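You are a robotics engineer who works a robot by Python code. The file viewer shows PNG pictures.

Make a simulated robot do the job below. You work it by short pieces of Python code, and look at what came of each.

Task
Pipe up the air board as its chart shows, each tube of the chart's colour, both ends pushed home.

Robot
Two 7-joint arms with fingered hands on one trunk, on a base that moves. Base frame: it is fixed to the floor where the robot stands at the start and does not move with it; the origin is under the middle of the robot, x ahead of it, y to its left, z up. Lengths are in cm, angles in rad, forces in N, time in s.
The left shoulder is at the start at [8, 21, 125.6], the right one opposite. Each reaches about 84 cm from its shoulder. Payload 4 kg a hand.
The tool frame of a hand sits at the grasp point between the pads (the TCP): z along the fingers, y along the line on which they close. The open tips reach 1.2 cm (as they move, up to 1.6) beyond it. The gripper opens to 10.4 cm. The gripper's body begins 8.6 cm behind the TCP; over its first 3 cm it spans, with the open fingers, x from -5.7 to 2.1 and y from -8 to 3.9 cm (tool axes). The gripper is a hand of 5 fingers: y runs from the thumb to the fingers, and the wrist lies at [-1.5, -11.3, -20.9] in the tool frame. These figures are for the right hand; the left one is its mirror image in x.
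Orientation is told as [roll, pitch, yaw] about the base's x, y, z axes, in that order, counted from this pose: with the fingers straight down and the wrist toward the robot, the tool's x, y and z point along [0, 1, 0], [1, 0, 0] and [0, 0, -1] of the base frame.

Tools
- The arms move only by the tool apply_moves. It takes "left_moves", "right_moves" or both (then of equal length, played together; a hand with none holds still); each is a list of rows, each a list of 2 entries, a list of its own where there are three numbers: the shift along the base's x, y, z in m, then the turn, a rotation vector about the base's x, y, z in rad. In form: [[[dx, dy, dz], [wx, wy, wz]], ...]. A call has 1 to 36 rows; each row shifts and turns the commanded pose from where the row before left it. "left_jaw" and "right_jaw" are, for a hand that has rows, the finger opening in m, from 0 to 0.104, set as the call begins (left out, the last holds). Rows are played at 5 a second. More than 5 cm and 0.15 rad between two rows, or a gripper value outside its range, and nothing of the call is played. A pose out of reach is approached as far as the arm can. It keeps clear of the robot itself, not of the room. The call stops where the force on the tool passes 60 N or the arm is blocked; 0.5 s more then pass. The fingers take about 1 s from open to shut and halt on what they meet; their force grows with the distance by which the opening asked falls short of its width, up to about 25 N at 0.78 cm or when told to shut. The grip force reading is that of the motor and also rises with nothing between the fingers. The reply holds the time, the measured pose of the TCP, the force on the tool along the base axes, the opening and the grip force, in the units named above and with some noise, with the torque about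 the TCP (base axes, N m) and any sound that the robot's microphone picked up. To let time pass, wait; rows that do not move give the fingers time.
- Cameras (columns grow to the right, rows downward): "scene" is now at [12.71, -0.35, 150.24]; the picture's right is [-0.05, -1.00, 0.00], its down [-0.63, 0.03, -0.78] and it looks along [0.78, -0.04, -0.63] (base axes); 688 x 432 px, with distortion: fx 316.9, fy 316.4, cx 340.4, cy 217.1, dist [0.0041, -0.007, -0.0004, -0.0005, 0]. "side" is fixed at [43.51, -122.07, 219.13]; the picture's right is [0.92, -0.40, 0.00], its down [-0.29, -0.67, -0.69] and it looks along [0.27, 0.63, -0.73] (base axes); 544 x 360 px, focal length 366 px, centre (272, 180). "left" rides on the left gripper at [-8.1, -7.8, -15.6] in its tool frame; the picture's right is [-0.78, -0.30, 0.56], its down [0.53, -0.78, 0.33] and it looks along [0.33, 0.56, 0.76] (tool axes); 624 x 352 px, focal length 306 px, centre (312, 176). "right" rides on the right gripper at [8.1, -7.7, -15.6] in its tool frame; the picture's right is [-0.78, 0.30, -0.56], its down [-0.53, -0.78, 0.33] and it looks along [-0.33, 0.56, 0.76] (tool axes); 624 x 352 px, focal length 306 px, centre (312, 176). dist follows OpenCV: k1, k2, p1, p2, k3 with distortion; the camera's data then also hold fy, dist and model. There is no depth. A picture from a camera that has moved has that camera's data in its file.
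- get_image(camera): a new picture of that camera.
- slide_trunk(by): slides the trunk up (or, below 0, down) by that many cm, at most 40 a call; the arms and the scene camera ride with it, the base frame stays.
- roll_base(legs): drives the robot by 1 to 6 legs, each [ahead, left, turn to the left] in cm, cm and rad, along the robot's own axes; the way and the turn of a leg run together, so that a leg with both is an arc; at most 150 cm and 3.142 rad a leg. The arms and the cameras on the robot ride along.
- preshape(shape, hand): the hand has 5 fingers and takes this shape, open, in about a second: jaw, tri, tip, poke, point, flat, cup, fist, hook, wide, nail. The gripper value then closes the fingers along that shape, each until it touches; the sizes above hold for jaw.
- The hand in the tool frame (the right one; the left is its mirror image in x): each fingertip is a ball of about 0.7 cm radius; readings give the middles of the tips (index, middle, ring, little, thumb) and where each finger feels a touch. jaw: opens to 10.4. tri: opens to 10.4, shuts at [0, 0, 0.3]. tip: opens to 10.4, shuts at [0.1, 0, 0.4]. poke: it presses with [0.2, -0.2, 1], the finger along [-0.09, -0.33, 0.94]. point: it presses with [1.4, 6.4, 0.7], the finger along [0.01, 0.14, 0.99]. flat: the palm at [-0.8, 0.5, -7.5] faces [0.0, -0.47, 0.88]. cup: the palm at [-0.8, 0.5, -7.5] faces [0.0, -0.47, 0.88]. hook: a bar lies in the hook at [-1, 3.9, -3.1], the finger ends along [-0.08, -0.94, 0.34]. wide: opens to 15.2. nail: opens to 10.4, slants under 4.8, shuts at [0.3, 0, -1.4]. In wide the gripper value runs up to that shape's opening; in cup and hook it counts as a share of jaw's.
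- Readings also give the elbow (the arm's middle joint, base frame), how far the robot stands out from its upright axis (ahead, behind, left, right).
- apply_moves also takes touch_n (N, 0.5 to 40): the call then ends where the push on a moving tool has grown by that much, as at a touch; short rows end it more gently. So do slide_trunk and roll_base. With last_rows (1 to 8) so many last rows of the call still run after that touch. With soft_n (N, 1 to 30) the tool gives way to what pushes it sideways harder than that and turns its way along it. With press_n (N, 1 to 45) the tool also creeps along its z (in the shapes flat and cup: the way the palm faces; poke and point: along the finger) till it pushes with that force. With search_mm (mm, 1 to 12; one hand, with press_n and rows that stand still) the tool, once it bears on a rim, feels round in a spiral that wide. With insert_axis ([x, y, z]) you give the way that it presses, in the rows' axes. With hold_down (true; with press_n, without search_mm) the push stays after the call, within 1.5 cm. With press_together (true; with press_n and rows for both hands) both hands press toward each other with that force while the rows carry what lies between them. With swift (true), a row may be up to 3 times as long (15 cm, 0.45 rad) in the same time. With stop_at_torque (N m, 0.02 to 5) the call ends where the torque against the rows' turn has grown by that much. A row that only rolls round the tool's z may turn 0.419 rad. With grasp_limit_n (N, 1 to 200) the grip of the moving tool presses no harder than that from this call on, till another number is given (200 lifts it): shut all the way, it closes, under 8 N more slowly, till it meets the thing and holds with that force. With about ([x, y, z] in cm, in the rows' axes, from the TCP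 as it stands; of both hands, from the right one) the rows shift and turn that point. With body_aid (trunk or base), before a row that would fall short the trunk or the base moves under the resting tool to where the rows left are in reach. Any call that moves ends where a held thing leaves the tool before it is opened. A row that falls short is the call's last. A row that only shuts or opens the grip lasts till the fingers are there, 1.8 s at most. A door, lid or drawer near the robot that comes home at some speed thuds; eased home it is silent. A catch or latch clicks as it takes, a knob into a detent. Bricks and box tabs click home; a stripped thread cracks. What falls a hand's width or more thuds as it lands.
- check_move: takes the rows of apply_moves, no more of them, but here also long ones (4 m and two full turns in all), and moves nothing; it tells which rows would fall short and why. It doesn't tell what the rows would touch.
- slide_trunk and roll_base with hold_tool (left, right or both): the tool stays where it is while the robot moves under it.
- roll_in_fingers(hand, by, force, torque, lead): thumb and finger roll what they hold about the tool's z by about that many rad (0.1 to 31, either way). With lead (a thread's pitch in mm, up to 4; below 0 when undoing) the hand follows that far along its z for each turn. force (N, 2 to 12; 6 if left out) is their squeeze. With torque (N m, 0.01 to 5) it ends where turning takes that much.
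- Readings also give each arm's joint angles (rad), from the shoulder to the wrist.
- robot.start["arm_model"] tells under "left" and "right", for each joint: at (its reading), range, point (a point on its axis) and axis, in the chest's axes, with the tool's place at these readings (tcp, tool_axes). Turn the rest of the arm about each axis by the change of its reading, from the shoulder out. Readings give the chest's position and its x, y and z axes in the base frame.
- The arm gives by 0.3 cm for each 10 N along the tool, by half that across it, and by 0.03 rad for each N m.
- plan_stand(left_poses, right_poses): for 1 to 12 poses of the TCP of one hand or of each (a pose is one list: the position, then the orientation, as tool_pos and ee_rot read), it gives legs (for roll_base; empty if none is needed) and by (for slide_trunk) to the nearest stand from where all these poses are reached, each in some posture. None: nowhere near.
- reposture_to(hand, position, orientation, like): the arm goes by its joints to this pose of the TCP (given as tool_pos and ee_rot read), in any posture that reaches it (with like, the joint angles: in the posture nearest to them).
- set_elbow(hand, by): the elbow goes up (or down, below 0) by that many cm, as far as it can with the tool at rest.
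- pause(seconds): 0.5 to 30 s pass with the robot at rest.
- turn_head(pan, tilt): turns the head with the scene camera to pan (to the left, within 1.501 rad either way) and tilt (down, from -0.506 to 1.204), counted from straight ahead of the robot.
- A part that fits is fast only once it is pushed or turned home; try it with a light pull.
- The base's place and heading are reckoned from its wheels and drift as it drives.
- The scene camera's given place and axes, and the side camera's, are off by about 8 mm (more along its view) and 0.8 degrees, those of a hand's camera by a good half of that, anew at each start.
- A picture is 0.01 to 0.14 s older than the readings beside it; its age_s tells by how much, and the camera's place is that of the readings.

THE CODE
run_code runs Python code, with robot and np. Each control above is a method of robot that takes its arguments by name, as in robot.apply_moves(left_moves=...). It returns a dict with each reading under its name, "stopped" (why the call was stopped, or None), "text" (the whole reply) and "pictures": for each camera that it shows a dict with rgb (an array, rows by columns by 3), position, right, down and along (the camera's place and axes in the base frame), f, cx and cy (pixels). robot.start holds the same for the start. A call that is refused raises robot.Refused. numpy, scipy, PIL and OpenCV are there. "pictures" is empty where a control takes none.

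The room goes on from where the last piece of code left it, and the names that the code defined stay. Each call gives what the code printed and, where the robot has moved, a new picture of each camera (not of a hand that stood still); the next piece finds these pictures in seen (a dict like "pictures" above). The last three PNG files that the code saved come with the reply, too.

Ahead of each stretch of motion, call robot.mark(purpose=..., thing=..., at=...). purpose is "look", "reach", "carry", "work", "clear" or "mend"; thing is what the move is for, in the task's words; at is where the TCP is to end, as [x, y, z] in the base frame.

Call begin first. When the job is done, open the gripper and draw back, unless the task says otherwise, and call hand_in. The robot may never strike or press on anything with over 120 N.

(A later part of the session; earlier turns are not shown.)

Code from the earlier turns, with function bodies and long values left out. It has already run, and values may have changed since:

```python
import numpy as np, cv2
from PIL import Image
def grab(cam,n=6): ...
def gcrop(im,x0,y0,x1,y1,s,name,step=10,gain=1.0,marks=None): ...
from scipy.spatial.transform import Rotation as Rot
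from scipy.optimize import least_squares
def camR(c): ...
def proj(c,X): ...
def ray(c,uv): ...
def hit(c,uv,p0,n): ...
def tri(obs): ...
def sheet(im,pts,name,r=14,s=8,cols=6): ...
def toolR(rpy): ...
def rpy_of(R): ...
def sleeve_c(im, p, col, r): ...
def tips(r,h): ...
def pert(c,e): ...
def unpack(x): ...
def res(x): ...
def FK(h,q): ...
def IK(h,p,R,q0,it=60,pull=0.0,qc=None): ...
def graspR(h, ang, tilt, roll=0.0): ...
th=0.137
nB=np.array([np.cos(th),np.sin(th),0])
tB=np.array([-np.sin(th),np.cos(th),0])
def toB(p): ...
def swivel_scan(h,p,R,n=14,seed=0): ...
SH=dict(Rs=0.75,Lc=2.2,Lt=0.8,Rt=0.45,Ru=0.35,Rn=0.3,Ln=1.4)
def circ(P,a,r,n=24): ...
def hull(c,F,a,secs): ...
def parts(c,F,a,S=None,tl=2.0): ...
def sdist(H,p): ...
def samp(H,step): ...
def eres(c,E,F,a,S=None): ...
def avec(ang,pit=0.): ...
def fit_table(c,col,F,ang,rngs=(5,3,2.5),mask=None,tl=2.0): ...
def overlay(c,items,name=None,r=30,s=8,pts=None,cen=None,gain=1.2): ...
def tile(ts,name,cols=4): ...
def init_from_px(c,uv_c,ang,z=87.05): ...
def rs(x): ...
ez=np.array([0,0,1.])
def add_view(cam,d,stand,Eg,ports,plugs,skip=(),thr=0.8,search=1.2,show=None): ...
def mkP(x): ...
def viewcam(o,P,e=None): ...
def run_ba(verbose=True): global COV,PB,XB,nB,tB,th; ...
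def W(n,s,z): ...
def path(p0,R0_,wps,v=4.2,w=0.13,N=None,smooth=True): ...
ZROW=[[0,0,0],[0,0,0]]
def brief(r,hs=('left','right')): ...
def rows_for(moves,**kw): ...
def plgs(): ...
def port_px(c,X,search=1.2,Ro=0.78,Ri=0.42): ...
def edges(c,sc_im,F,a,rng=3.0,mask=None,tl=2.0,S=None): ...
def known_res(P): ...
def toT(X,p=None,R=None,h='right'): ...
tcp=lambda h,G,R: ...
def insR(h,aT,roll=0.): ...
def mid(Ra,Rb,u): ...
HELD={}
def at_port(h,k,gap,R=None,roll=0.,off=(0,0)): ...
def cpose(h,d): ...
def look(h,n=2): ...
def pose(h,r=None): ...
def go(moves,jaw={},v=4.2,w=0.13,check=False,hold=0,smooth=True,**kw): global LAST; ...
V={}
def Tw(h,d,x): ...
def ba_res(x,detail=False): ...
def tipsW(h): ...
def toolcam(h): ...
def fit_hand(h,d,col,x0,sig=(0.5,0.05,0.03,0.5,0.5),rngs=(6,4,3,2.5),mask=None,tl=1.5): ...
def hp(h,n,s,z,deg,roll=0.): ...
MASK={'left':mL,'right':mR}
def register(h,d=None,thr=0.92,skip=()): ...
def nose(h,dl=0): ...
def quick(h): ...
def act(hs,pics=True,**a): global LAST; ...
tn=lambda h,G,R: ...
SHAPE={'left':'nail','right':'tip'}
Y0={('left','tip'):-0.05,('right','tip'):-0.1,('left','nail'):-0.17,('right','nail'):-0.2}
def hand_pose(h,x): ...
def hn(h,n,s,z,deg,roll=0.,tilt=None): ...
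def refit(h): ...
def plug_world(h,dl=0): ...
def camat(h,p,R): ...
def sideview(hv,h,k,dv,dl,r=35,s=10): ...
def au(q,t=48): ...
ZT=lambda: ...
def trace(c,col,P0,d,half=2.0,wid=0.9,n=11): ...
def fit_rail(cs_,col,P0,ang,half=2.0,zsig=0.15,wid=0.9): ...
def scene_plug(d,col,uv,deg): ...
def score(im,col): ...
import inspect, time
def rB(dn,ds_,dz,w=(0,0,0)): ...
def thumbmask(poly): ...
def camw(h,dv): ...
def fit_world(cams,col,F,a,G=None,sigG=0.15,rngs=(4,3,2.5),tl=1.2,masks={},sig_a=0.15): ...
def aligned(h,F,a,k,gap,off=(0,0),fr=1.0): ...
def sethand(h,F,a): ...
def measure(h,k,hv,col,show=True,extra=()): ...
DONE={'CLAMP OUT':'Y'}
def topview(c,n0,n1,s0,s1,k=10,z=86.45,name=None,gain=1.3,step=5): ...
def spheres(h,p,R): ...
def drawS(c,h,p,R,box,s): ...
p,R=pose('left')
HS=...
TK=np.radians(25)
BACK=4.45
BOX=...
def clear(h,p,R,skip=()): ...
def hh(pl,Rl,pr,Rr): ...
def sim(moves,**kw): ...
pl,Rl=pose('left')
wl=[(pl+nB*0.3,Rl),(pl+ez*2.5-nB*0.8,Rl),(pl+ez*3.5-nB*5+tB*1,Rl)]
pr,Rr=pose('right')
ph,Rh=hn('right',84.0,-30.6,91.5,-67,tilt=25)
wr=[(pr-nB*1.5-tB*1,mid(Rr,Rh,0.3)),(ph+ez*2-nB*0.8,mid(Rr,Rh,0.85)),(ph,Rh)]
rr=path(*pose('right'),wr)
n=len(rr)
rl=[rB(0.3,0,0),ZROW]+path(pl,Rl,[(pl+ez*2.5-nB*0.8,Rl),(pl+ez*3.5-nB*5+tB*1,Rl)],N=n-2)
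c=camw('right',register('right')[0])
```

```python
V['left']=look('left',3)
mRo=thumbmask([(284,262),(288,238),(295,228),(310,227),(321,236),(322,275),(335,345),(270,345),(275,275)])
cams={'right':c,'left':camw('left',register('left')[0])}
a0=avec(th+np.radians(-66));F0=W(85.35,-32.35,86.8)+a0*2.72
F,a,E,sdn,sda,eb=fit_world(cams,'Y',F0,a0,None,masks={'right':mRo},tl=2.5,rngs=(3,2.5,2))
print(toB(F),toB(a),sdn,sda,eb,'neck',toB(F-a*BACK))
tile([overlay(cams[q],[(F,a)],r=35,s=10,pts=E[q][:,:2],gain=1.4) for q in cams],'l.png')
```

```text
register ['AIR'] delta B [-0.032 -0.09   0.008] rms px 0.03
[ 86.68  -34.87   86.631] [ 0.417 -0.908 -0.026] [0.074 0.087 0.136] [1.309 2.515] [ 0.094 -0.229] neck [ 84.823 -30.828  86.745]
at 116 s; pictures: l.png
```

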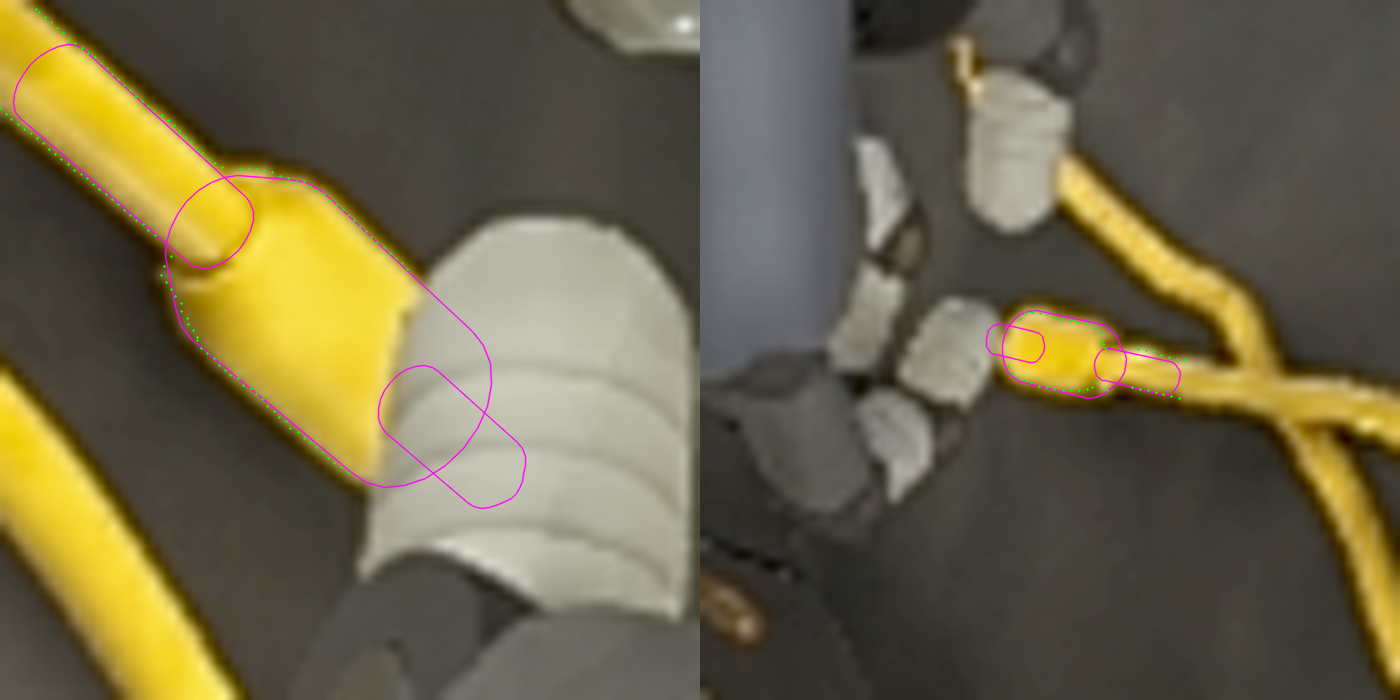

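```python
perp=np.cross(ez,a);perp/=np.linalg.norm(perp);print(toB(perp))
G=F-a*BACK+perp*0.4;G[2]=87.02
Rg=graspR('right',np.arctan2(a[1],a[0]),TK);pg=tn('right',G,Rg)
robot.mark(purpose='reach',thing='yellow tube, right end',at=pg.round(1).tolist())
r=go({'right':[(pg+ez*1.5,Rg),(pg,Rg)]},v=1.3,w=0.05)
print(tipsW('right'),toB(pose('right')[0]-pg))
gcrop(V['right']['rgb'],250,170,370,300,7,'l.png',gain=1.5);
```

```text
[ 0.909  0.418 -0.   ]
t=117.6 stopped=None
 right B[ 85.605 -31.281  86.09 ] rpy[-0.439, 0.003, 0.573] F_B[-0.7  0.2  1.7] tq[0.0, 0.0, 0.01] open 1.31 grip 0.0 tips [[0.21, 1.32, -1.3], [0.2, -1.4, -1.57]] q[0.01, 0.429, -0.405, 1.386, -0.192, -1.103, -0.138] elbB[ 45. -41.  97.]
  right joints allow a turn about the tool's z of: [2.094, -1.92]
[[ 86.578 -29.942  87.069]
 [ 84.067 -30.993  87.321]] [-0.002  0.118  0.164]
at 118 s; pictures: scene, right, side, l.png
```

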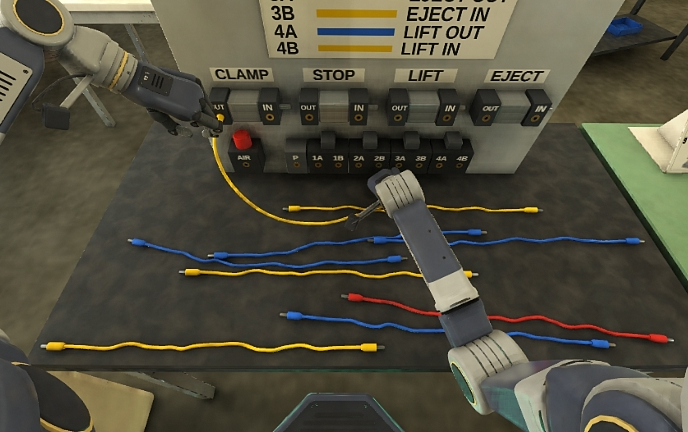

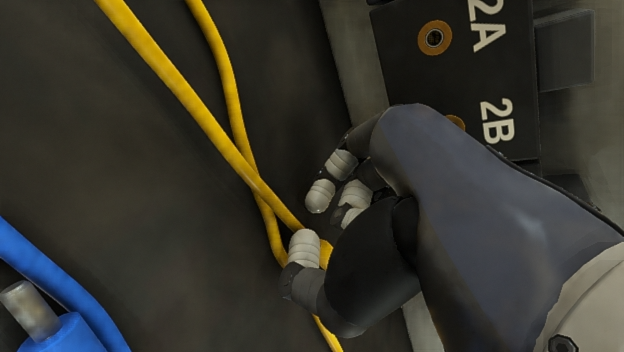

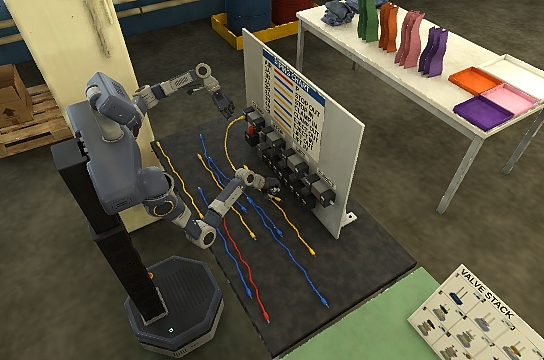

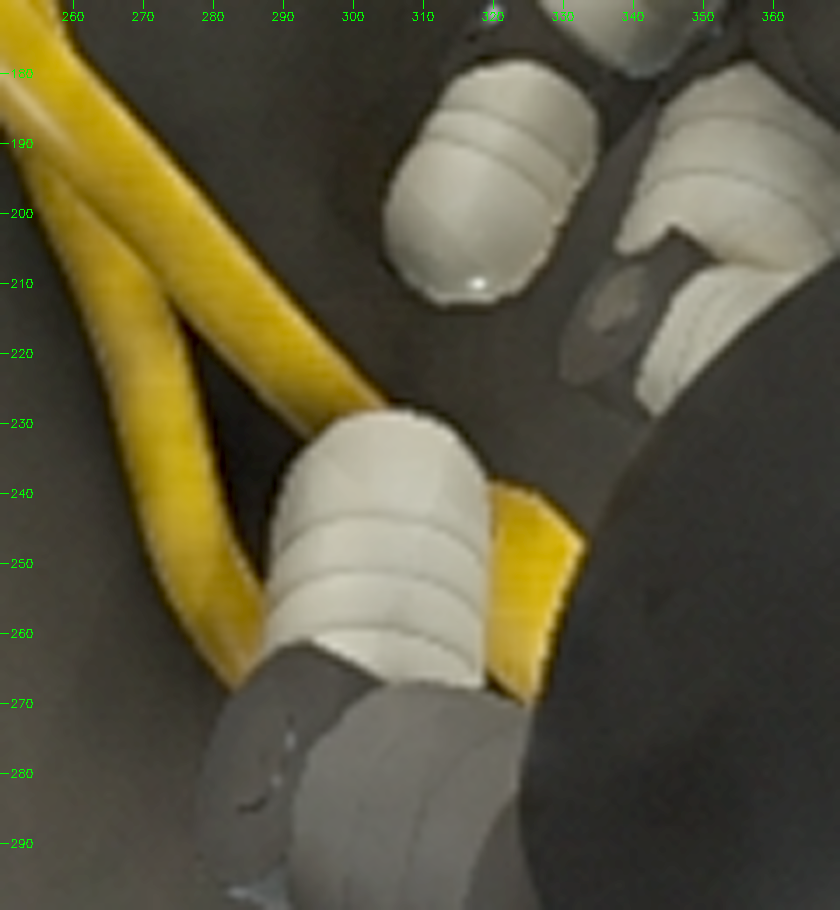

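```python
r=act(['right'],right_moves=[[((-perp*0.2-ez*0.05)/100).tolist(),[0,0,0]],rB(0,0,-0.15),ZROW]);print(tipsW('right'))
a0=gcrop(V['right']['rgb'],250,170,370,290,5,None,gain=1.5)
r=act(['right'],right_moves=[ZROW]*3,right_jaw=0,grasp_limit_n=7);print(tipsW('right'))
a1=gcrop(V['right']['rgb'],250,170,370,290,5,None,gain=1.5)
tile([a0,a1],'l.png')
```

```text
t=118.8 stopped=None
 right B[ 85.377 -31.179  85.84 ] rpy[-0.435, 0.0, 0.574] F_B[-0.3  0.3  2.7] tq[-0.01, 0.02, 0.01] open 1.30 grip 0.1 tips [[0.21, 1.32, -1.3], [0.23, -1.48, -1.44]] q[0.012, 0.421, -0.405, 1.389, -0.195, -1.098, -0.138] elbB[ 45. -41.  97.]
  right joints allow a turn about the tool's z of: [2.094, -1.92]
[[ 86.283 -30.147  86.769]
 [ 83.711 -31.255  86.897]]
t=120.5 stopped=None
 right B[ 85.351 -31.226  85.82 ] rpy[-0.435, 0.0, 0.574] F_B[-0.7 -0.6  2.1] tq[-0.03, 0.06, 0.02] open 0.03 grip 7.0 tips [[0.44, 0.41, -1.3], [0.25, -1.07, -1.51]] q[0.014, 0.421, -0.405, 1.389, -0.194, -1.098, -0.14] elbB[ 45. -41.  97.]
  left_mean force: [-0.23, -0.05, 0.04]
  right_mean force: [-0.18, -0.54, 2.53]
  right joints allow a turn about the tool's z of: [2.094, -1.92]
[[ 85.339 -30.357  86.681]
 [ 84.033 -31.056  86.957]]
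at 121 s; pictures: scene, right, side, l.png
```

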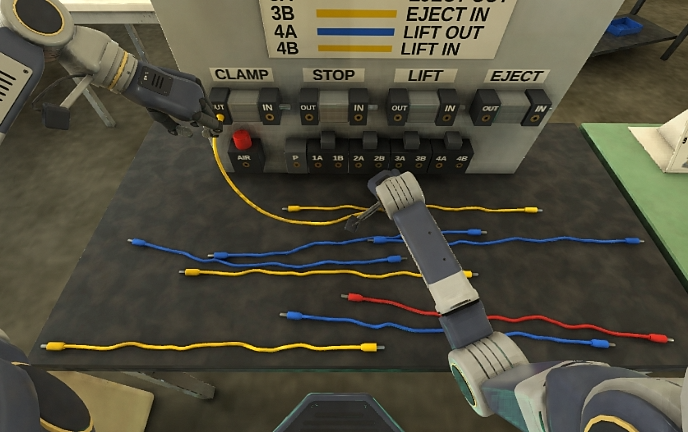

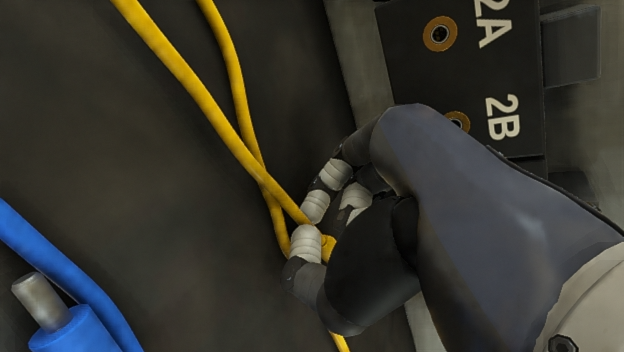

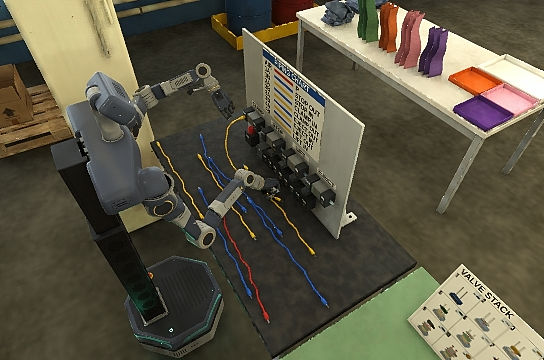

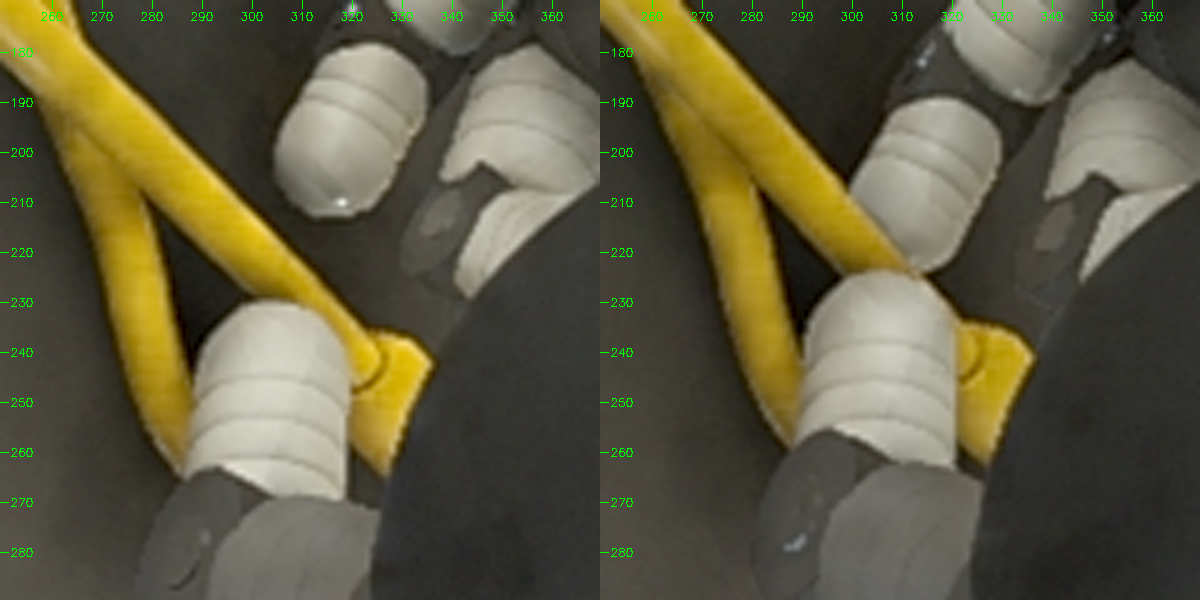

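```python
mR=thumbmask([(289.5,257),(289.5,238),(295,227),(303,222.5),(313,222.5),(320,229),(322.5,240),(322.5,262),(327,265),(327,300),(279,300),(281,268)])|thumbmask([(349,220),(339,234),(331.5,247),(326,262),(324,300),(380,300),(380,220)])
MASK['right']=mR
def take(h,col,tilt=23,front=None):
    x,sd_,im=fit_hand(h,V[h],col,[np.radians(tilt),0,Y0[h,'nail'],0.35,front or BACK],sig=(0.12,0.06,0.05,0.15,0.5),mask=MASK[h],tl=2.0,rngs=(4,3,2.5))
    print(h,'in hand: tilt,yaw',np.degrees(x[:2]).round(1),'y,off,front,edge',x[2:].round(2),'sd',np.degrees(sd_[:2]).round(1),sd_[2:5].round(2))
    HELD[h]=dict(x=x[:5].copy(),col=col);HELD[h]['F'],HELD[h]['a']=hand_pose(h,x);return im
HELD.pop('left',None)
Image.fromarray(take('right','Y',front=4.7)).save('l.png')
p,R=pose('right');pI,RI=at_port('right','2B',1.5)
wp=[(p+ez*1.6,R),(p+ez*4.5-nB*1.5+tB*0.5,mid(R,RI,0.3)),(pI-nB*1.2-ez*0.3,mid(R,RI,0.85)),(pI,RI)]
sim({'right':wp},v=1.6,w=0.1)
```

```text
right in hand: tilt,yaw [24.1 -0.6] y,off,front,edge [-0.19  0.3   4.54 -0.19] sd [3.8 2.6] [0.05 0.08 0.23]
right clear board 1.7 table 1.0 plugs 30.1; hands 27.3
14 rows: every row is in reach
at 121 s; pictures: scene, side, l.png
```

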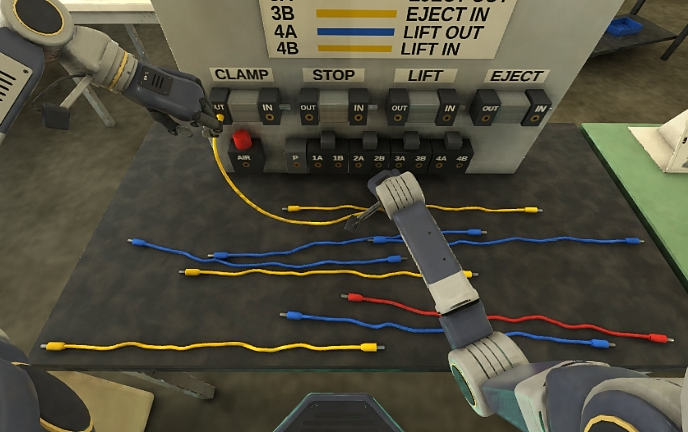

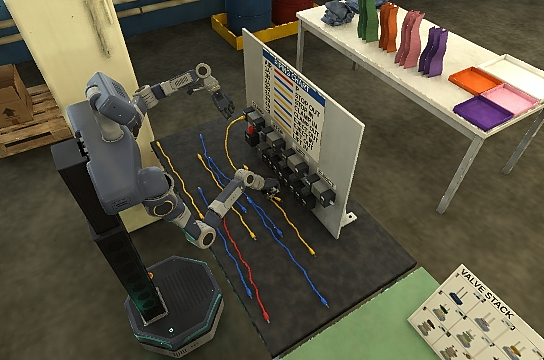

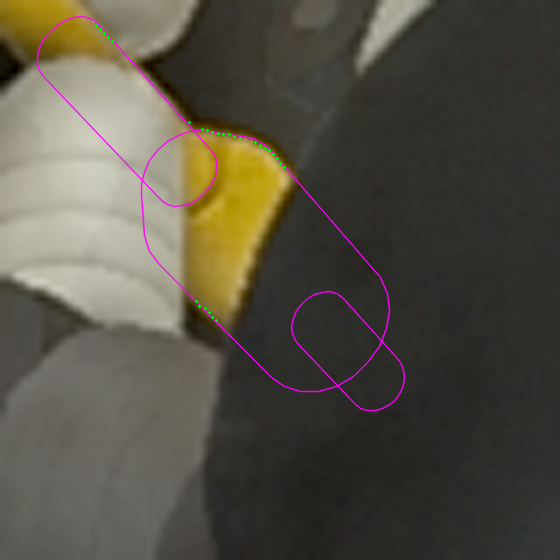

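```python
robot.mark(purpose='carry',thing='yellow tube to 2B',at=pI.round(1).tolist())
r=go({'right':wp},v=1.6,w=0.1)
Image.fromarray(take('right','Y',front=HELD['right']['x'][4])).save('r.png')
F1,a1=measure('right','2B','left','Y')
```

```text
t=124.0 stopped=None
 right B[ 84.254 -27.81   93.13 ] rpy[-0.417, -0.011, 1.72] F_B[-0.5  0.9  0.5] tq[0.04, 0.02, 0.02] open 0.00 grip 6.5 tips [[0.44, 0.41, -1.3], [0.25, -1.07, -1.51]] q[0.257, 0.634, -0.41, 1.356, 0.841, -1.436, -1.475] elbB[ 50. -45. 100.]
  right joints allow a turn about the tool's z of: [4.538, -2.269]
right in hand: tilt,yaw [26.7 -2.9] y,off,front,edge [-0.2   0.34  4.66 -0.2 ] sd [5.9 5.1] [0.05 0.08 0.43]
register ['CLAMP IN', 'STOP OUT'] delta B [ 0.082 -0.091 -0.055] rms px 0.15
register ['AIR'] delta B [-0.029 -0.097  0.013] rms px 0.03
nose-port [-1.226 -0.274 -0.398] axis [ 0.995 -0.077 -0.06 ] sd [0.099 0.211 0.135] [3.651 2.311] edge [-0.142 -0.268] pinch behind 4.69 aT [-0.885 -0.087  0.458]
at 124 s; pictures: scene, right, side, r.png, l.png
```

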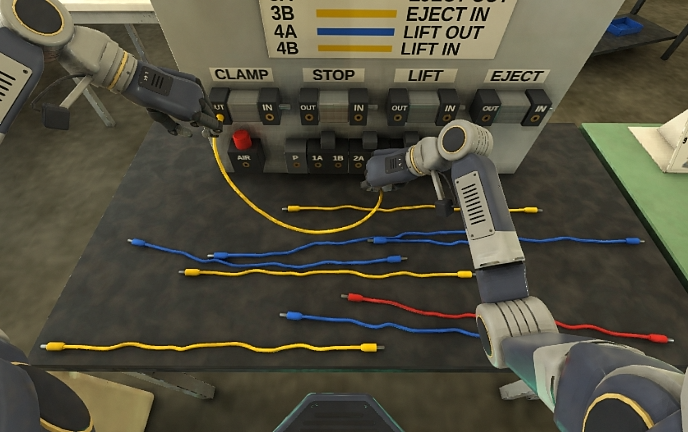

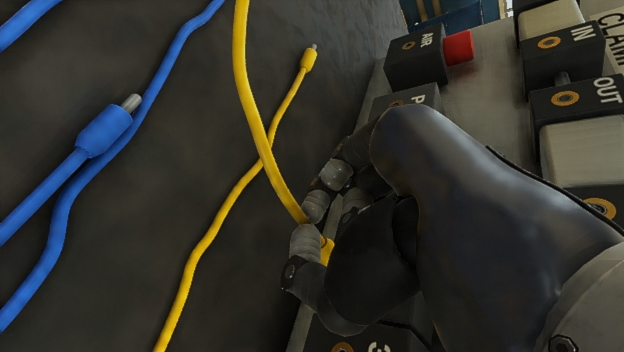

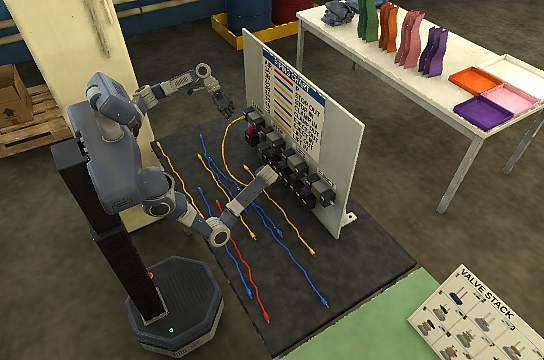

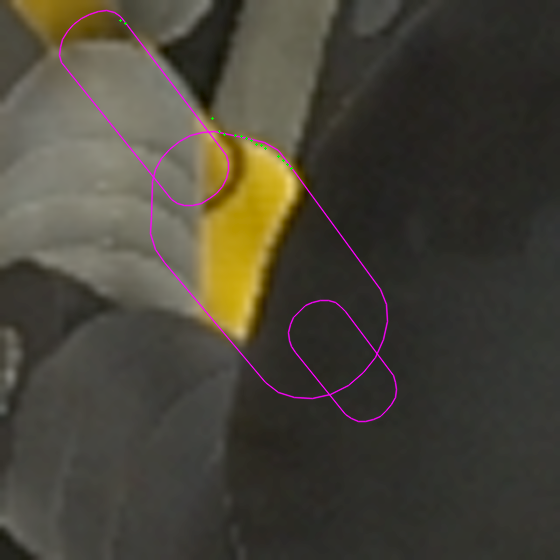

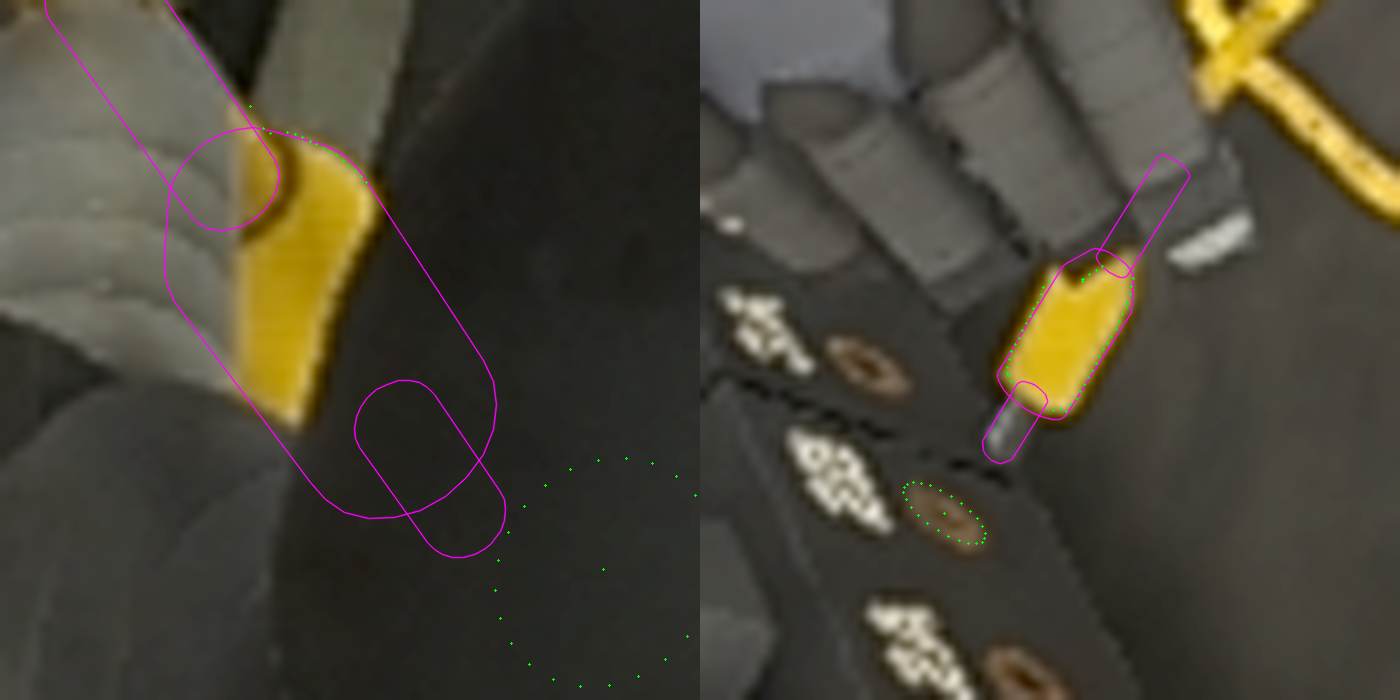

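```python
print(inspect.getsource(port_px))
c=camw('left',0)
for k,X in PB['ports'].items():
    uv0=proj(c,X)[0]
    if (X-c['position'])@c['along']>5 and 0<uv0[0]<624 and 0<uv0[1]<352:
        uv,q=port_px(c,X,0.6);print(k,uv0.round(1),(uv-uv0).round(2),round(q,2))
```

```text
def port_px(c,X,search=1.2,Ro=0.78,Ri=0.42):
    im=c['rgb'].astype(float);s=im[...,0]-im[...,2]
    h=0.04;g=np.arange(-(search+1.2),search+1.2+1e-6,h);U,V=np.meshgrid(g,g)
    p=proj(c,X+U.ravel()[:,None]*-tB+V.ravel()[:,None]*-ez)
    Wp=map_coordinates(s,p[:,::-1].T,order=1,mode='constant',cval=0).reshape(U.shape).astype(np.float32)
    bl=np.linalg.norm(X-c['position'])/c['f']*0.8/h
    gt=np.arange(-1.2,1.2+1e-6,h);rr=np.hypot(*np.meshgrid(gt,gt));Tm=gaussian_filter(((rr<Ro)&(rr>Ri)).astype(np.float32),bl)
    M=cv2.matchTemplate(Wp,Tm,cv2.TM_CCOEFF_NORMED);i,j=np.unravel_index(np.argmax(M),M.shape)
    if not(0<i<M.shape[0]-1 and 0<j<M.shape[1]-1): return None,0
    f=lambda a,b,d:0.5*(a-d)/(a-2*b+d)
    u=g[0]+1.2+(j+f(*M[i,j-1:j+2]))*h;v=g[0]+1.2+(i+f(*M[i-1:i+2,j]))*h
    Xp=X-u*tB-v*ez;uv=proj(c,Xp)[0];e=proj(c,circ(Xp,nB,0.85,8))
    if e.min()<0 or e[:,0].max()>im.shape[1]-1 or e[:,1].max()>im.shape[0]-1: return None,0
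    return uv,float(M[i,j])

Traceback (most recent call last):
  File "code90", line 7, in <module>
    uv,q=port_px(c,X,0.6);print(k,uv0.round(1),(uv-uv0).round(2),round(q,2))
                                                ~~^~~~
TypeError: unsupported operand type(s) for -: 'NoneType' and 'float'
at 124 s; pictures: none, as the robot has not moved
```

```python
for h in('left','right'):
  c=camw(h,0)
  for k,X in PB['ports'].items():
    uv0=proj(c,X)[0]
    if (X-c['position'])@c['along']>5 and 0<uv0[0]<624 and 0<uv0[1]<352:
        uv,q=port_px(c,X,0.6)
        if uv is not None: print(h,k,uv0.round(1),(uv-uv0).round(2),round(q,2),round(np.linalg.norm(X-c['position'])))
```

```text
left STOP OUT [236.3 145.8] [3.66 1.09] 0.59 38
left STOP IN [223.   98.2] [0.44 1.38] 0.86 46
left LIFT OUT [214.9  68.9] [0.24 1.23] 0.83 52
left LIFT IN [206.8  39.8] [0.12 1.21] 0.82 61
left AIR [371.2 263.5] [0.31 0.94] 0.96 37
left P [332.  185.8] [0.37 1.06] 0.89 42
left 1A [319.2 160.5] [-0.1   0.92] 0.81 45
left 1B [308.6 139.6] [-0.03  0.87] 0.83 49
left 2A [299.2 120.9] [0.1  1.01] 0.8 52
left 2B [290.8 104.3] [0.26 1.06] 0.75 56
left 3A [283.3  89.4] [-0.05  0.8 ] 0.77 59
left 3B [276.5  75.9] [0.18 1.28] 0.64 63
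right CLAMP IN [548.1  43.4] [ 0.43 -1.44] 0.96 37
right STOP OUT [563.4  99.9] [ 0.9  -1.96] 0.99 30
right STOP IN [594.1 212.3] [ 2.26 -3.59] 0.62 23
right AIR [407.9  45.8] [ 0.14 -0.65] 0.89 44
right P [394.9 105.6] [ 0.58 -1.72] 0.59 35
at 124 s; pictures: none, as the robot has not moved
```

```python
def movecam(c,e):
    Q=Rot.from_rotvec(e[3:]).as_matrix();return dict(c,position=c['position']+e[:3],right=Q@c['right'],down=Q@c['down'],along=Q@c['along'])
def reg6(h,d=None,thr=0.74,skip=(),verbose=True,sp=0.1,sr=0.003):
    d=d or V[h];c=pert(d,PB['E'][h]);ob={};H_,W_=c['rgb'].shape[:2]
    for k,X in PB['ports'].items():
        if k in skip or k in DONE or (X-c['position'])@c['along']<5:continue
        uv=proj(c,X)[0]
        if 0<uv[0]<W_ and 0<uv[1]<H_:
            uv,q=port_px(c,X,0.6)
            if uv is not None and q>thr:ob[k]=(uv,0.15+1.5*(1-q))
    if not ob:
        print(h,'no ports');return c
    U=np.array([v[0] for v in ob.values()]);sg=np.array([v[1] for v in ob.values()])[:,None];X=[PB['ports'][k] for k in ob]
    so=least_squares(lambda e:np.r_[((proj(movecam(c,e),X)-U)/sg).ravel(),e[:3]/sp,e[3:]/sr],np.zeros(6),loss='soft_l1',x_scale=[1,1,1,.03,.03,.03])
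    if verbose: print(h,'reg',len(ob),'ports dB',toB(so.x[:3]).round(2),'mrad',(so.x[3:]*1e3).round(1),'rms %.2f'%np.sqrt(np.mean((proj(movecam(c,so.x),X)-U)**2)))
    return movecam(c,so.x)
def handof(h,c):
    tc=toolcam(h);Mt=np.array([tc['right'],tc['down'],tc['along']]);Mw=np.array([c['right'],c['down'],c['along']])
    U,_,Vt=np.linalg.svd(Mw.T@Mt);R=U@Vt;return c['position']-R@tc['position'],R
YAW={'left':-0.095,'right':-0.09}
def fit_world(cams,col,F,a,G=None,sigG=0.1,rngs=(4,3,2.5),tl=1.2,masks={},sig_a=0.15,yaw=None):
    a0=a/np.linalg.norm(a);e1=np.cross(a0,[0,0,1.]);e1/=np.linalg.norm(e1);e2=np.cross(e1,a0)
    def ap(x): 
        v=a0+e1*x[3]+e2*x[4];return F+x[:3],v/np.linalg.norm(v)
    x=np.zeros(5+len(cams));S={k:score(c['rgb'],col) for k,c in cams.items()}
    for rg in rngs:
        E={k:edges(c,S[k],*ap(x),rg,masks.get(k),tl) for k,c in cams.items()}
        def res(x):
            F_,a_=ap(x);o=[x[:3]/1.0,x[3:5]/sig_a,(x[5:]+0.15)/0.2]
            for i,(k,c) in enumerate(cams.items()):
                if len(E[k]):
                    e=E[k];w=np.r_[np.ones((e[:,2]==0).sum()),0.4*np.ones((e[:,2]==1).sum())]
                    o.append(w*(eres(c,e,F_,a_)-x[5+i])/0.4/2.5)
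            if G is not None:
                q=G-F_;o.append((q-a_*(q@a_))/sigG)
            if yaw is not None: o.append([(a_@yaw[0]-yaw[1])/yaw[2]])
            return np.concatenate(o)
        so=least_squares(res,x,loss='soft_l1',f_scale=0.5);x=so.x
    C=np.linalg.pinv(so.jac.T@so.jac);F_,a_=ap(x)
    J=np.zeros((3,len(x)));J[:,:3]=np.eye(3);J[:,3]=e1*SH['Ln'];J[:,4]=e2*SH['Ln'];Bm=np.array([nB,tB,ez])
    sdn=np.sqrt(np.diag(Bm@J@C@J.T@Bm.T))
    return F_,a_,E,sdn,np.degrees(np.sqrt(np.diag(C))[3:5]),x[5:]
LOG=[]
def measure(h,k,hv,col=None,show=True,sy=0.04,scene=False,name='l.png'):
    col=col or HELD[h]['col']
    V[h]=look(h,2);cams={h:reg6(h,skip=(k,))}
    if hv: V[hv]=look(hv,5);cams[hv]=reg6(hv)
    if scene: V['scene']=grab('scene',6);cams['scene']=reg6('scene',thr=0.85)
    p,R=handof(h,cams[h]);H=HELD[h];G=p+R@hand_pose(h,np.r_[H['x'][:4],0])[0]
    F,a,E,sdn,sda,eb=fit_world(cams,col,p+R@H['F'],R@H['a'],G,masks={h:MASK[h]},yaw=(R[:,1],YAW[h],sy))
    P0=PB['ports'][k];aT=R.T@a;q=G-F
    print('nose-port',toB(F+a*1.4-P0).round(2),'axis',toB(a),'sd',sdn.round(2),'edge',eb.round(1),'behind %.2f'%((F-G)@a),'tilt %.1f yaw %.1f'%(np.degrees(np.arctan2(aT[2],abs(aT[0]))),np.degrees(aT[1])),'Gres',(R.T@(q-a*(q@a))).round(2))
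    if show: tile([overlay(cams[q],[(F,a)],r=(35 if q==h else 25),s=(8 if q==h else 11),pts=np.vstack([E[q][:,:2],proj(cams[q],np.vstack([circ(P0,nB,0.83),P0]))]),gain=1.4) for q in cams],name)
    H['F']=R.T@(F-p);H['a']=aT;LOG.append((h,k,cams,F,a));return F,a
F1,a1=measure('right','2B','left')
```

```text
right reg 3 ports dB [ 0.07 -0.09 -0.07] mrad [ 1.8  2.5 -0.1] rms 0.07
left reg 10 ports dB [-0.05 -0.03  0.05] mrad [-0.5 -0.4 -2.1] rms 0.12
nose-port [-1.39 -0.31 -0.36] axis [ 0.995 -0.076 -0.059] sd [0.08 0.11 0.13] edge [-0.1 -0.2] behind 4.56 tilt 27.2 yaw -4.9 Gres [ 0.03 -0.03  0.05]
at 124 s; pictures: l.png
```

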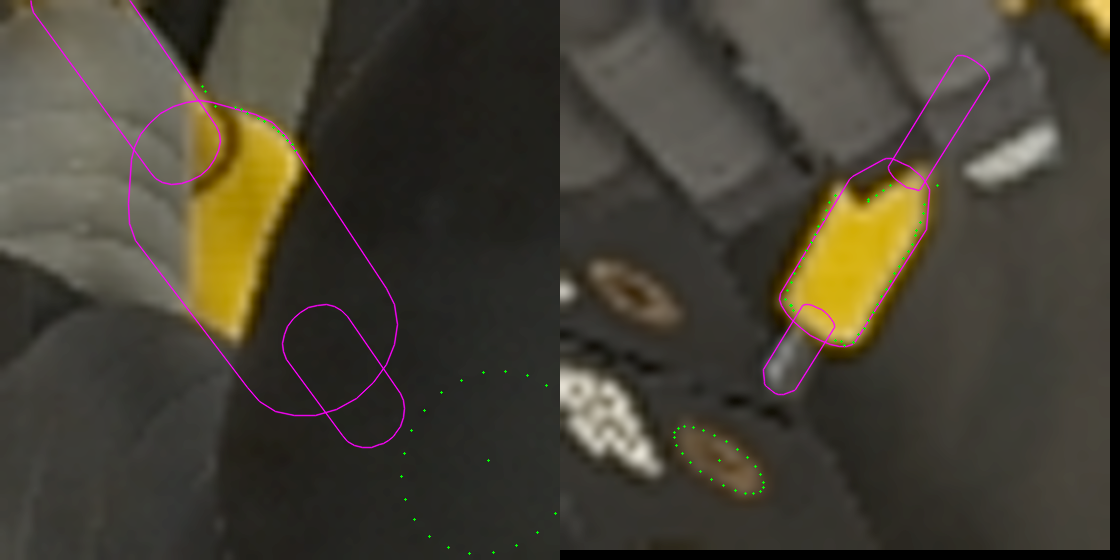

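```python
pA,RA=aligned('right',F1,a1,'2B',0.45)
robot.mark(purpose='carry',thing='yellow tube to 2B',at=pA.round(1).tolist())
r=go({'right':[(pA,RA)]},v=0.8,w=0.05)
F1,a1=measure('right','2B','left')
```

```text
t=125.1 stopped=None
 right B[ 85.171 -27.969  93.21 ] rpy[-0.479, -0.005, 1.795] F_B[ 0.1  1.  -0.5] tq[-0.01, 0.05, -0.03] open 0.00 grip 7.6 tips [[0.44, 0.41, -1.3], [0.25, -1.07, -1.51]] q[0.264, 0.646, -0.41, 1.319, 0.88, -1.417, -1.595] elbB[ 50. -45. 101.]
  right joints allow a turn about the tool's z of: [4.712, -2.269]
right reg 3 ports dB [ 0.   -0.03  0.05] mrad [ 3.4 -0.1  1. ] rms 0.06
left reg 9 ports dB [-0.04 -0.04  0.04] mrad [-0.  -0.4 -2.1] rms 0.15
nose-port [-0.49 -0.05 -0.06] axis [ 1.     0.002 -0.004] sd [0.06 0.11 0.14] edge [-0.1 -0.2] behind 4.55 tilt 27.7 yaw -4.6 Gres [ 0.05 -0.01  0.09]
at 125 s; pictures: scene, right, side, l.png
```

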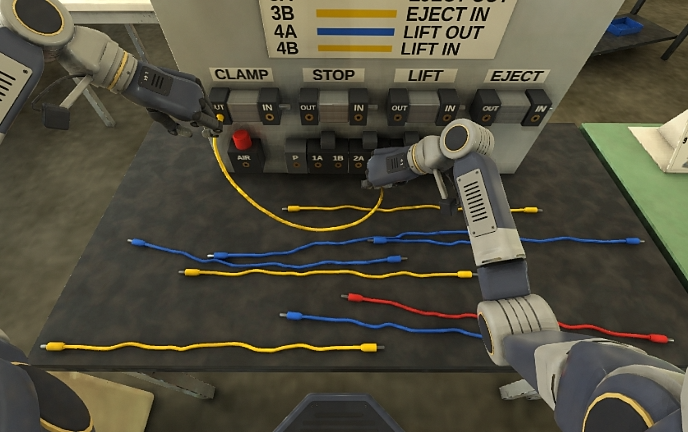

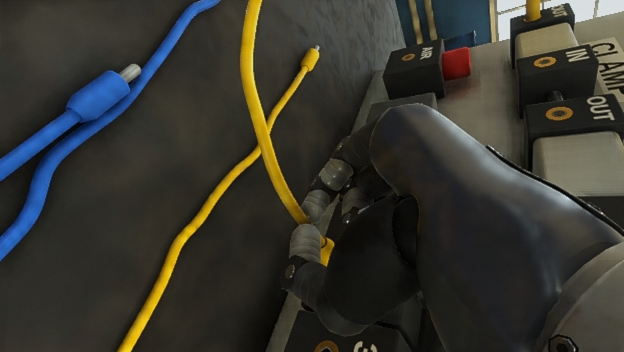

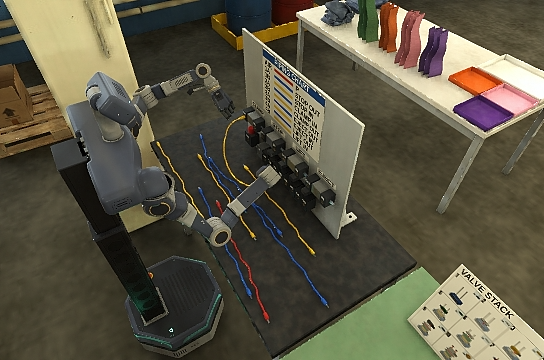

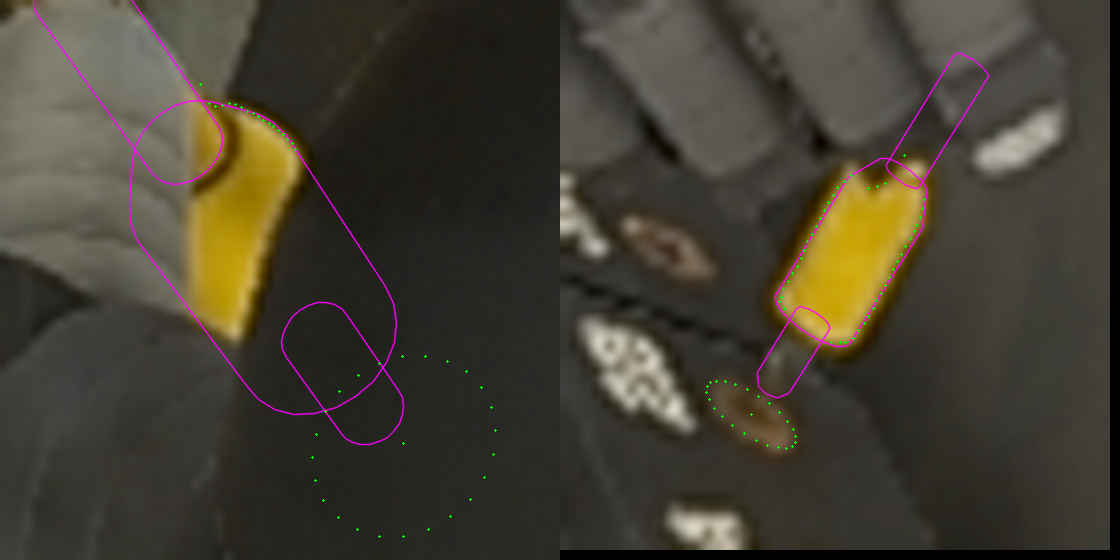

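```python
def feed(h,k,F,a,depth=0.75,touch=3.5,off=(0,0)):
    e=toB(F+a*1.4-PB['ports'][k]);p,R=pose(h)
    robot.mark(purpose='work',thing='%s tube into %s'%({'Y':'yellow','B':'blue','R':'red'}[HELD[h]['col']],k),at=(p+nB*(1.4-e[0])).round(1).tolist())
    n=int(np.ceil((depth-e[0]-0.15)/0.3))
    rows=[rB(0.15,-e[1]+off[0],-e[2]+off[1])]+[rB((depth-e[0]-0.15)/n,0,0)]*n
    return act([h],**{h+'_moves':rows},touch_n=touch)
r=feed('right','2B',F1,a1)
F1,a1=measure('right','2B','left')
```

```text
t=127.0 stopped=stopped in row 5 (right hand): the force on the tool changed by as much as was asked; the commanded pose now lies on the row's line, as far along as the tool got
 right B[ 86.18  -27.686  93.24 ] rpy[-0.478, -0.005, 1.793] F_B[-2.5 -0.7  0. ] tq[-0.01, -0.04, -0.04] open 0.00 grip 7.0 tips [[0.44, 0.41, -1.3], [0.25, -1.07, -1.51]] q[0.248, 0.677, -0.407, 1.272, 0.887, -1.401, -1.602] elbB[ 51. -45. 101.]
  right joints allow a turn about the tool's z of: [4.538, -2.094]
  stopped in row 5 (right hand): the force on the tool changed by as much as was asked; the commanded pose now lies on the row's line, as far along as the tool got
right reg 4 ports dB [0.01 0.03 0.05] mrad [ 1.7 -1.2  0.7] rms 0.11
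left reg 8 ports dB [-0.04 -0.03  0.03] mrad [-0.7 -0.3 -2.2] rms 0.09
nose-port [0.38 0.15 0.31] axis [ 0.999 -0.003  0.051] sd [0.07 0.1  0.11] edge [-0.1 -0.2] behind 4.37 tilt 24.6 yaw -5.0 Gres [ 0.01 -0.02  0.01]
at 127 s; pictures: scene, right, side, l.png
```

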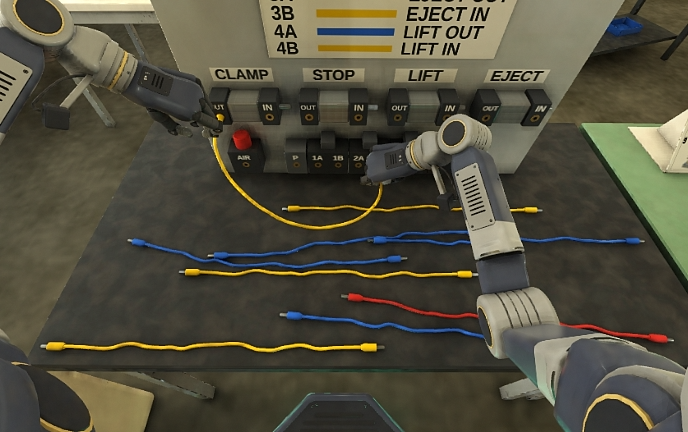

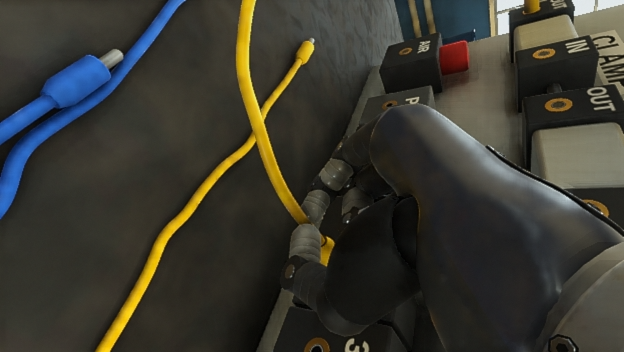

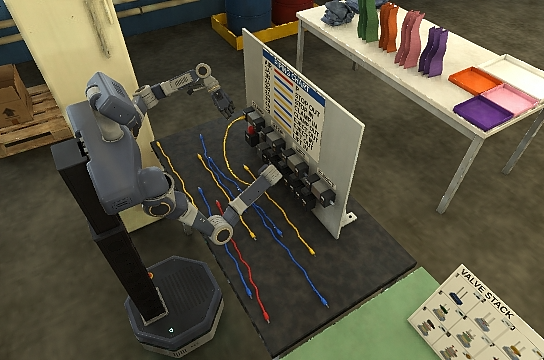

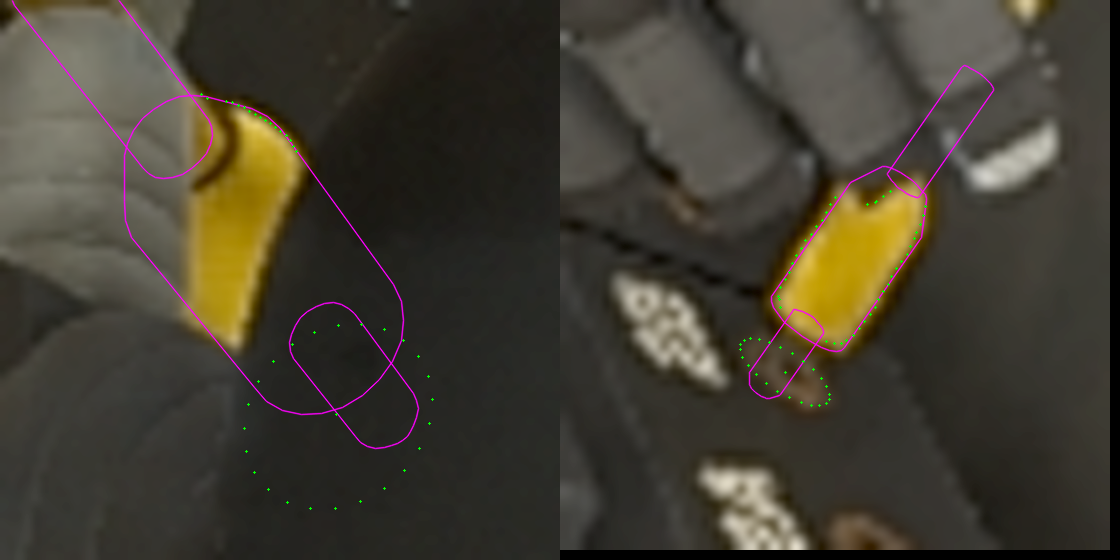

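```python
r=act(['right'],right_moves=[rB(0.15,-0.1,0)]+[rB(0.25,0,0)]*7+[ZROW]*2,touch_n=20.0,grasp_limit_n=25)
F1,a1=measure('right','2B','left')
```

```text
t=129.2 stopped=None
 right B[ 87.483 -27.687  93.17 ] rpy[-0.476, 0.0, 1.804] F_B[-17.6   0.2  -1.1] tq[0.01, -0.22, -0.08] open 0.19 grip 25.1 tips [[0.38, 0.47, -1.4], [0.25, -0.99, -1.65]] q[0.229, 0.73, -0.4, 1.18, 0.906, -1.384, -1.635] elbB[ 52. -45. 102.]
  left_mean force: [0.04, -0.23, 0.01]
  right_mean force: [-17.7, -2.05, -1.09]
  right joints allow a turn about the tool's z of: [4.538, -1.92]
right reg 5 ports dB [ 0.04 -0.   -0.  ] mrad [ 2.2 -1.7  1.6] rms 0.17
left reg 10 ports dB [ 0.01  0.04 -0.  ] mrad [ 0.1 -0.7  0.1] rms 0.09
nose-port [ 1.01 -0.03  0.26] axis [ 0.999 -0.018  0.032] sd [0.09 0.14 0.17] edge [-0.2 -0.1] behind 3.77 tilt 25.4 yaw -6.4 Gres [0.1  0.05 0.23]
at 129 s; pictures: scene, right, side, l.png
```

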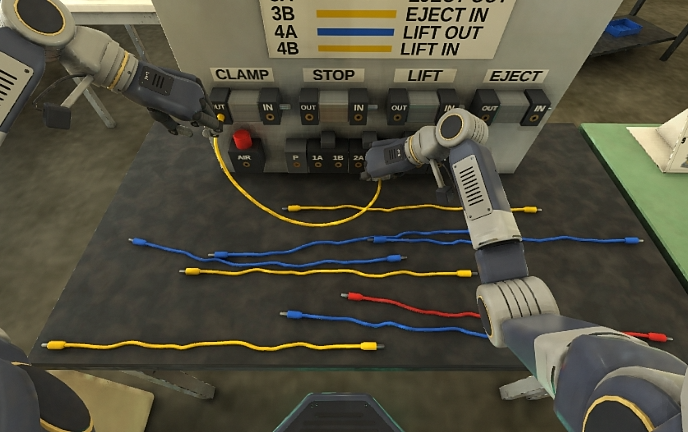

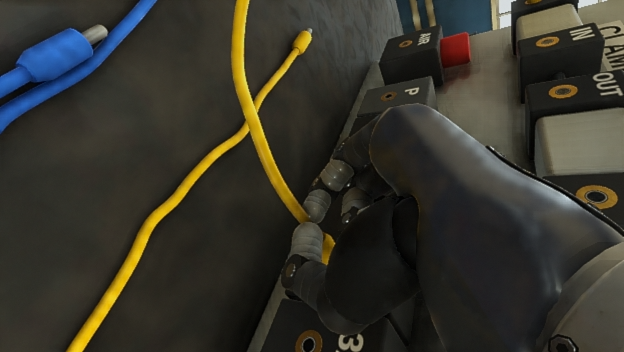

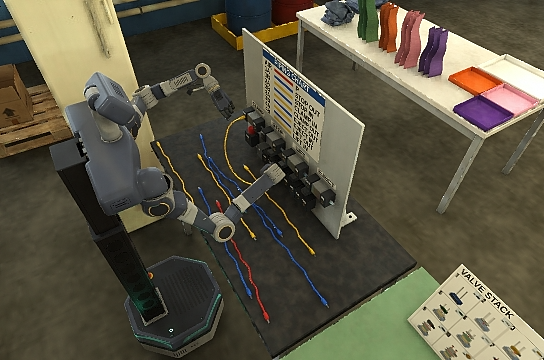

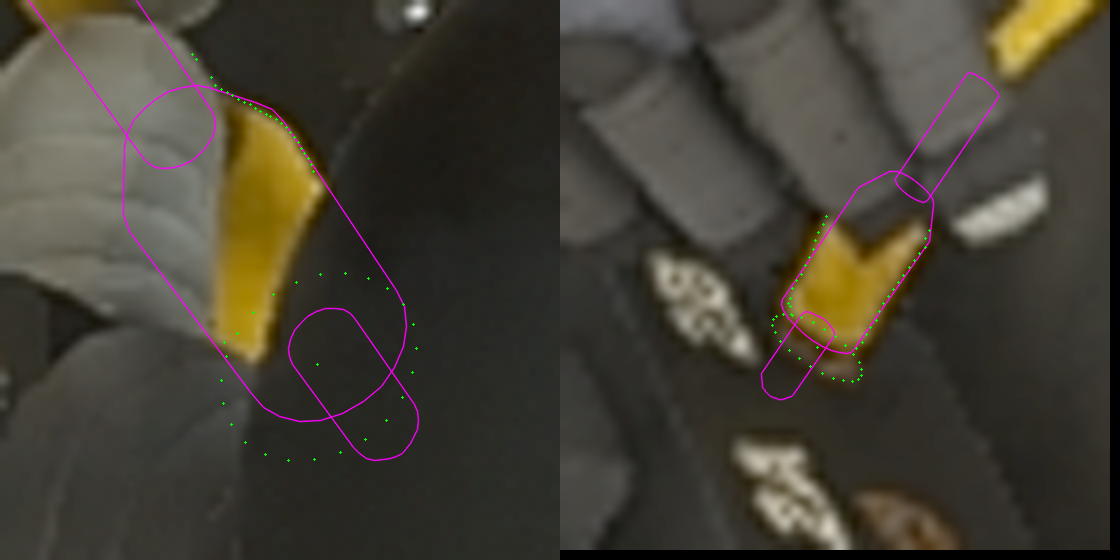

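```python
r=act(['right'],right_moves=[rB(0.25,0,0)]*3+[ZROW]*2,touch_n=12.0)
F1,a1=measure('right','2B','left')
```

```text
t=130.4 stopped=None
 right B[ 87.894 -27.705  93.04 ] rpy[-0.473, 0.0, 1.804] F_B[-23.3   0.1  -1.6] tq[0.08, -0.25, -0.1] open 0.26 grip 25.3 tips [[0.38, 0.49, -1.53], [0.25, -0.99, -1.65]] q[0.223, 0.747, -0.398, 1.147, 0.911, -1.379, -1.646] elbB[ 53. -45. 103.]
  left_mean force: [0.1, -0.07, 0.06]
  right_mean force: [-22.12, -2.55, -2.15]
  right joints allow a turn about the tool's z of: [4.538, -1.92]
  heard: snap
right reg 5 ports dB [ 0.05 -0.02  0.01] mrad [ 1.9 -0.3  2.4] rms 0.11
left reg 9 ports dB [-0.01  0.04  0.01] mrad [ 0.5 -0.7  0.3] rms 0.07
nose-port [ 1.48 -0.02  0.23] axis [ 0.997 -0.023  0.076] sd [0.08 0.1  0.1 ] edge [-0.1 -0.3] behind 3.82 tilt 22.7 yaw -6.8 Gres [ 0.02 -0.07  0.02]
at 131 s; pictures: scene, right, side, l.png
```

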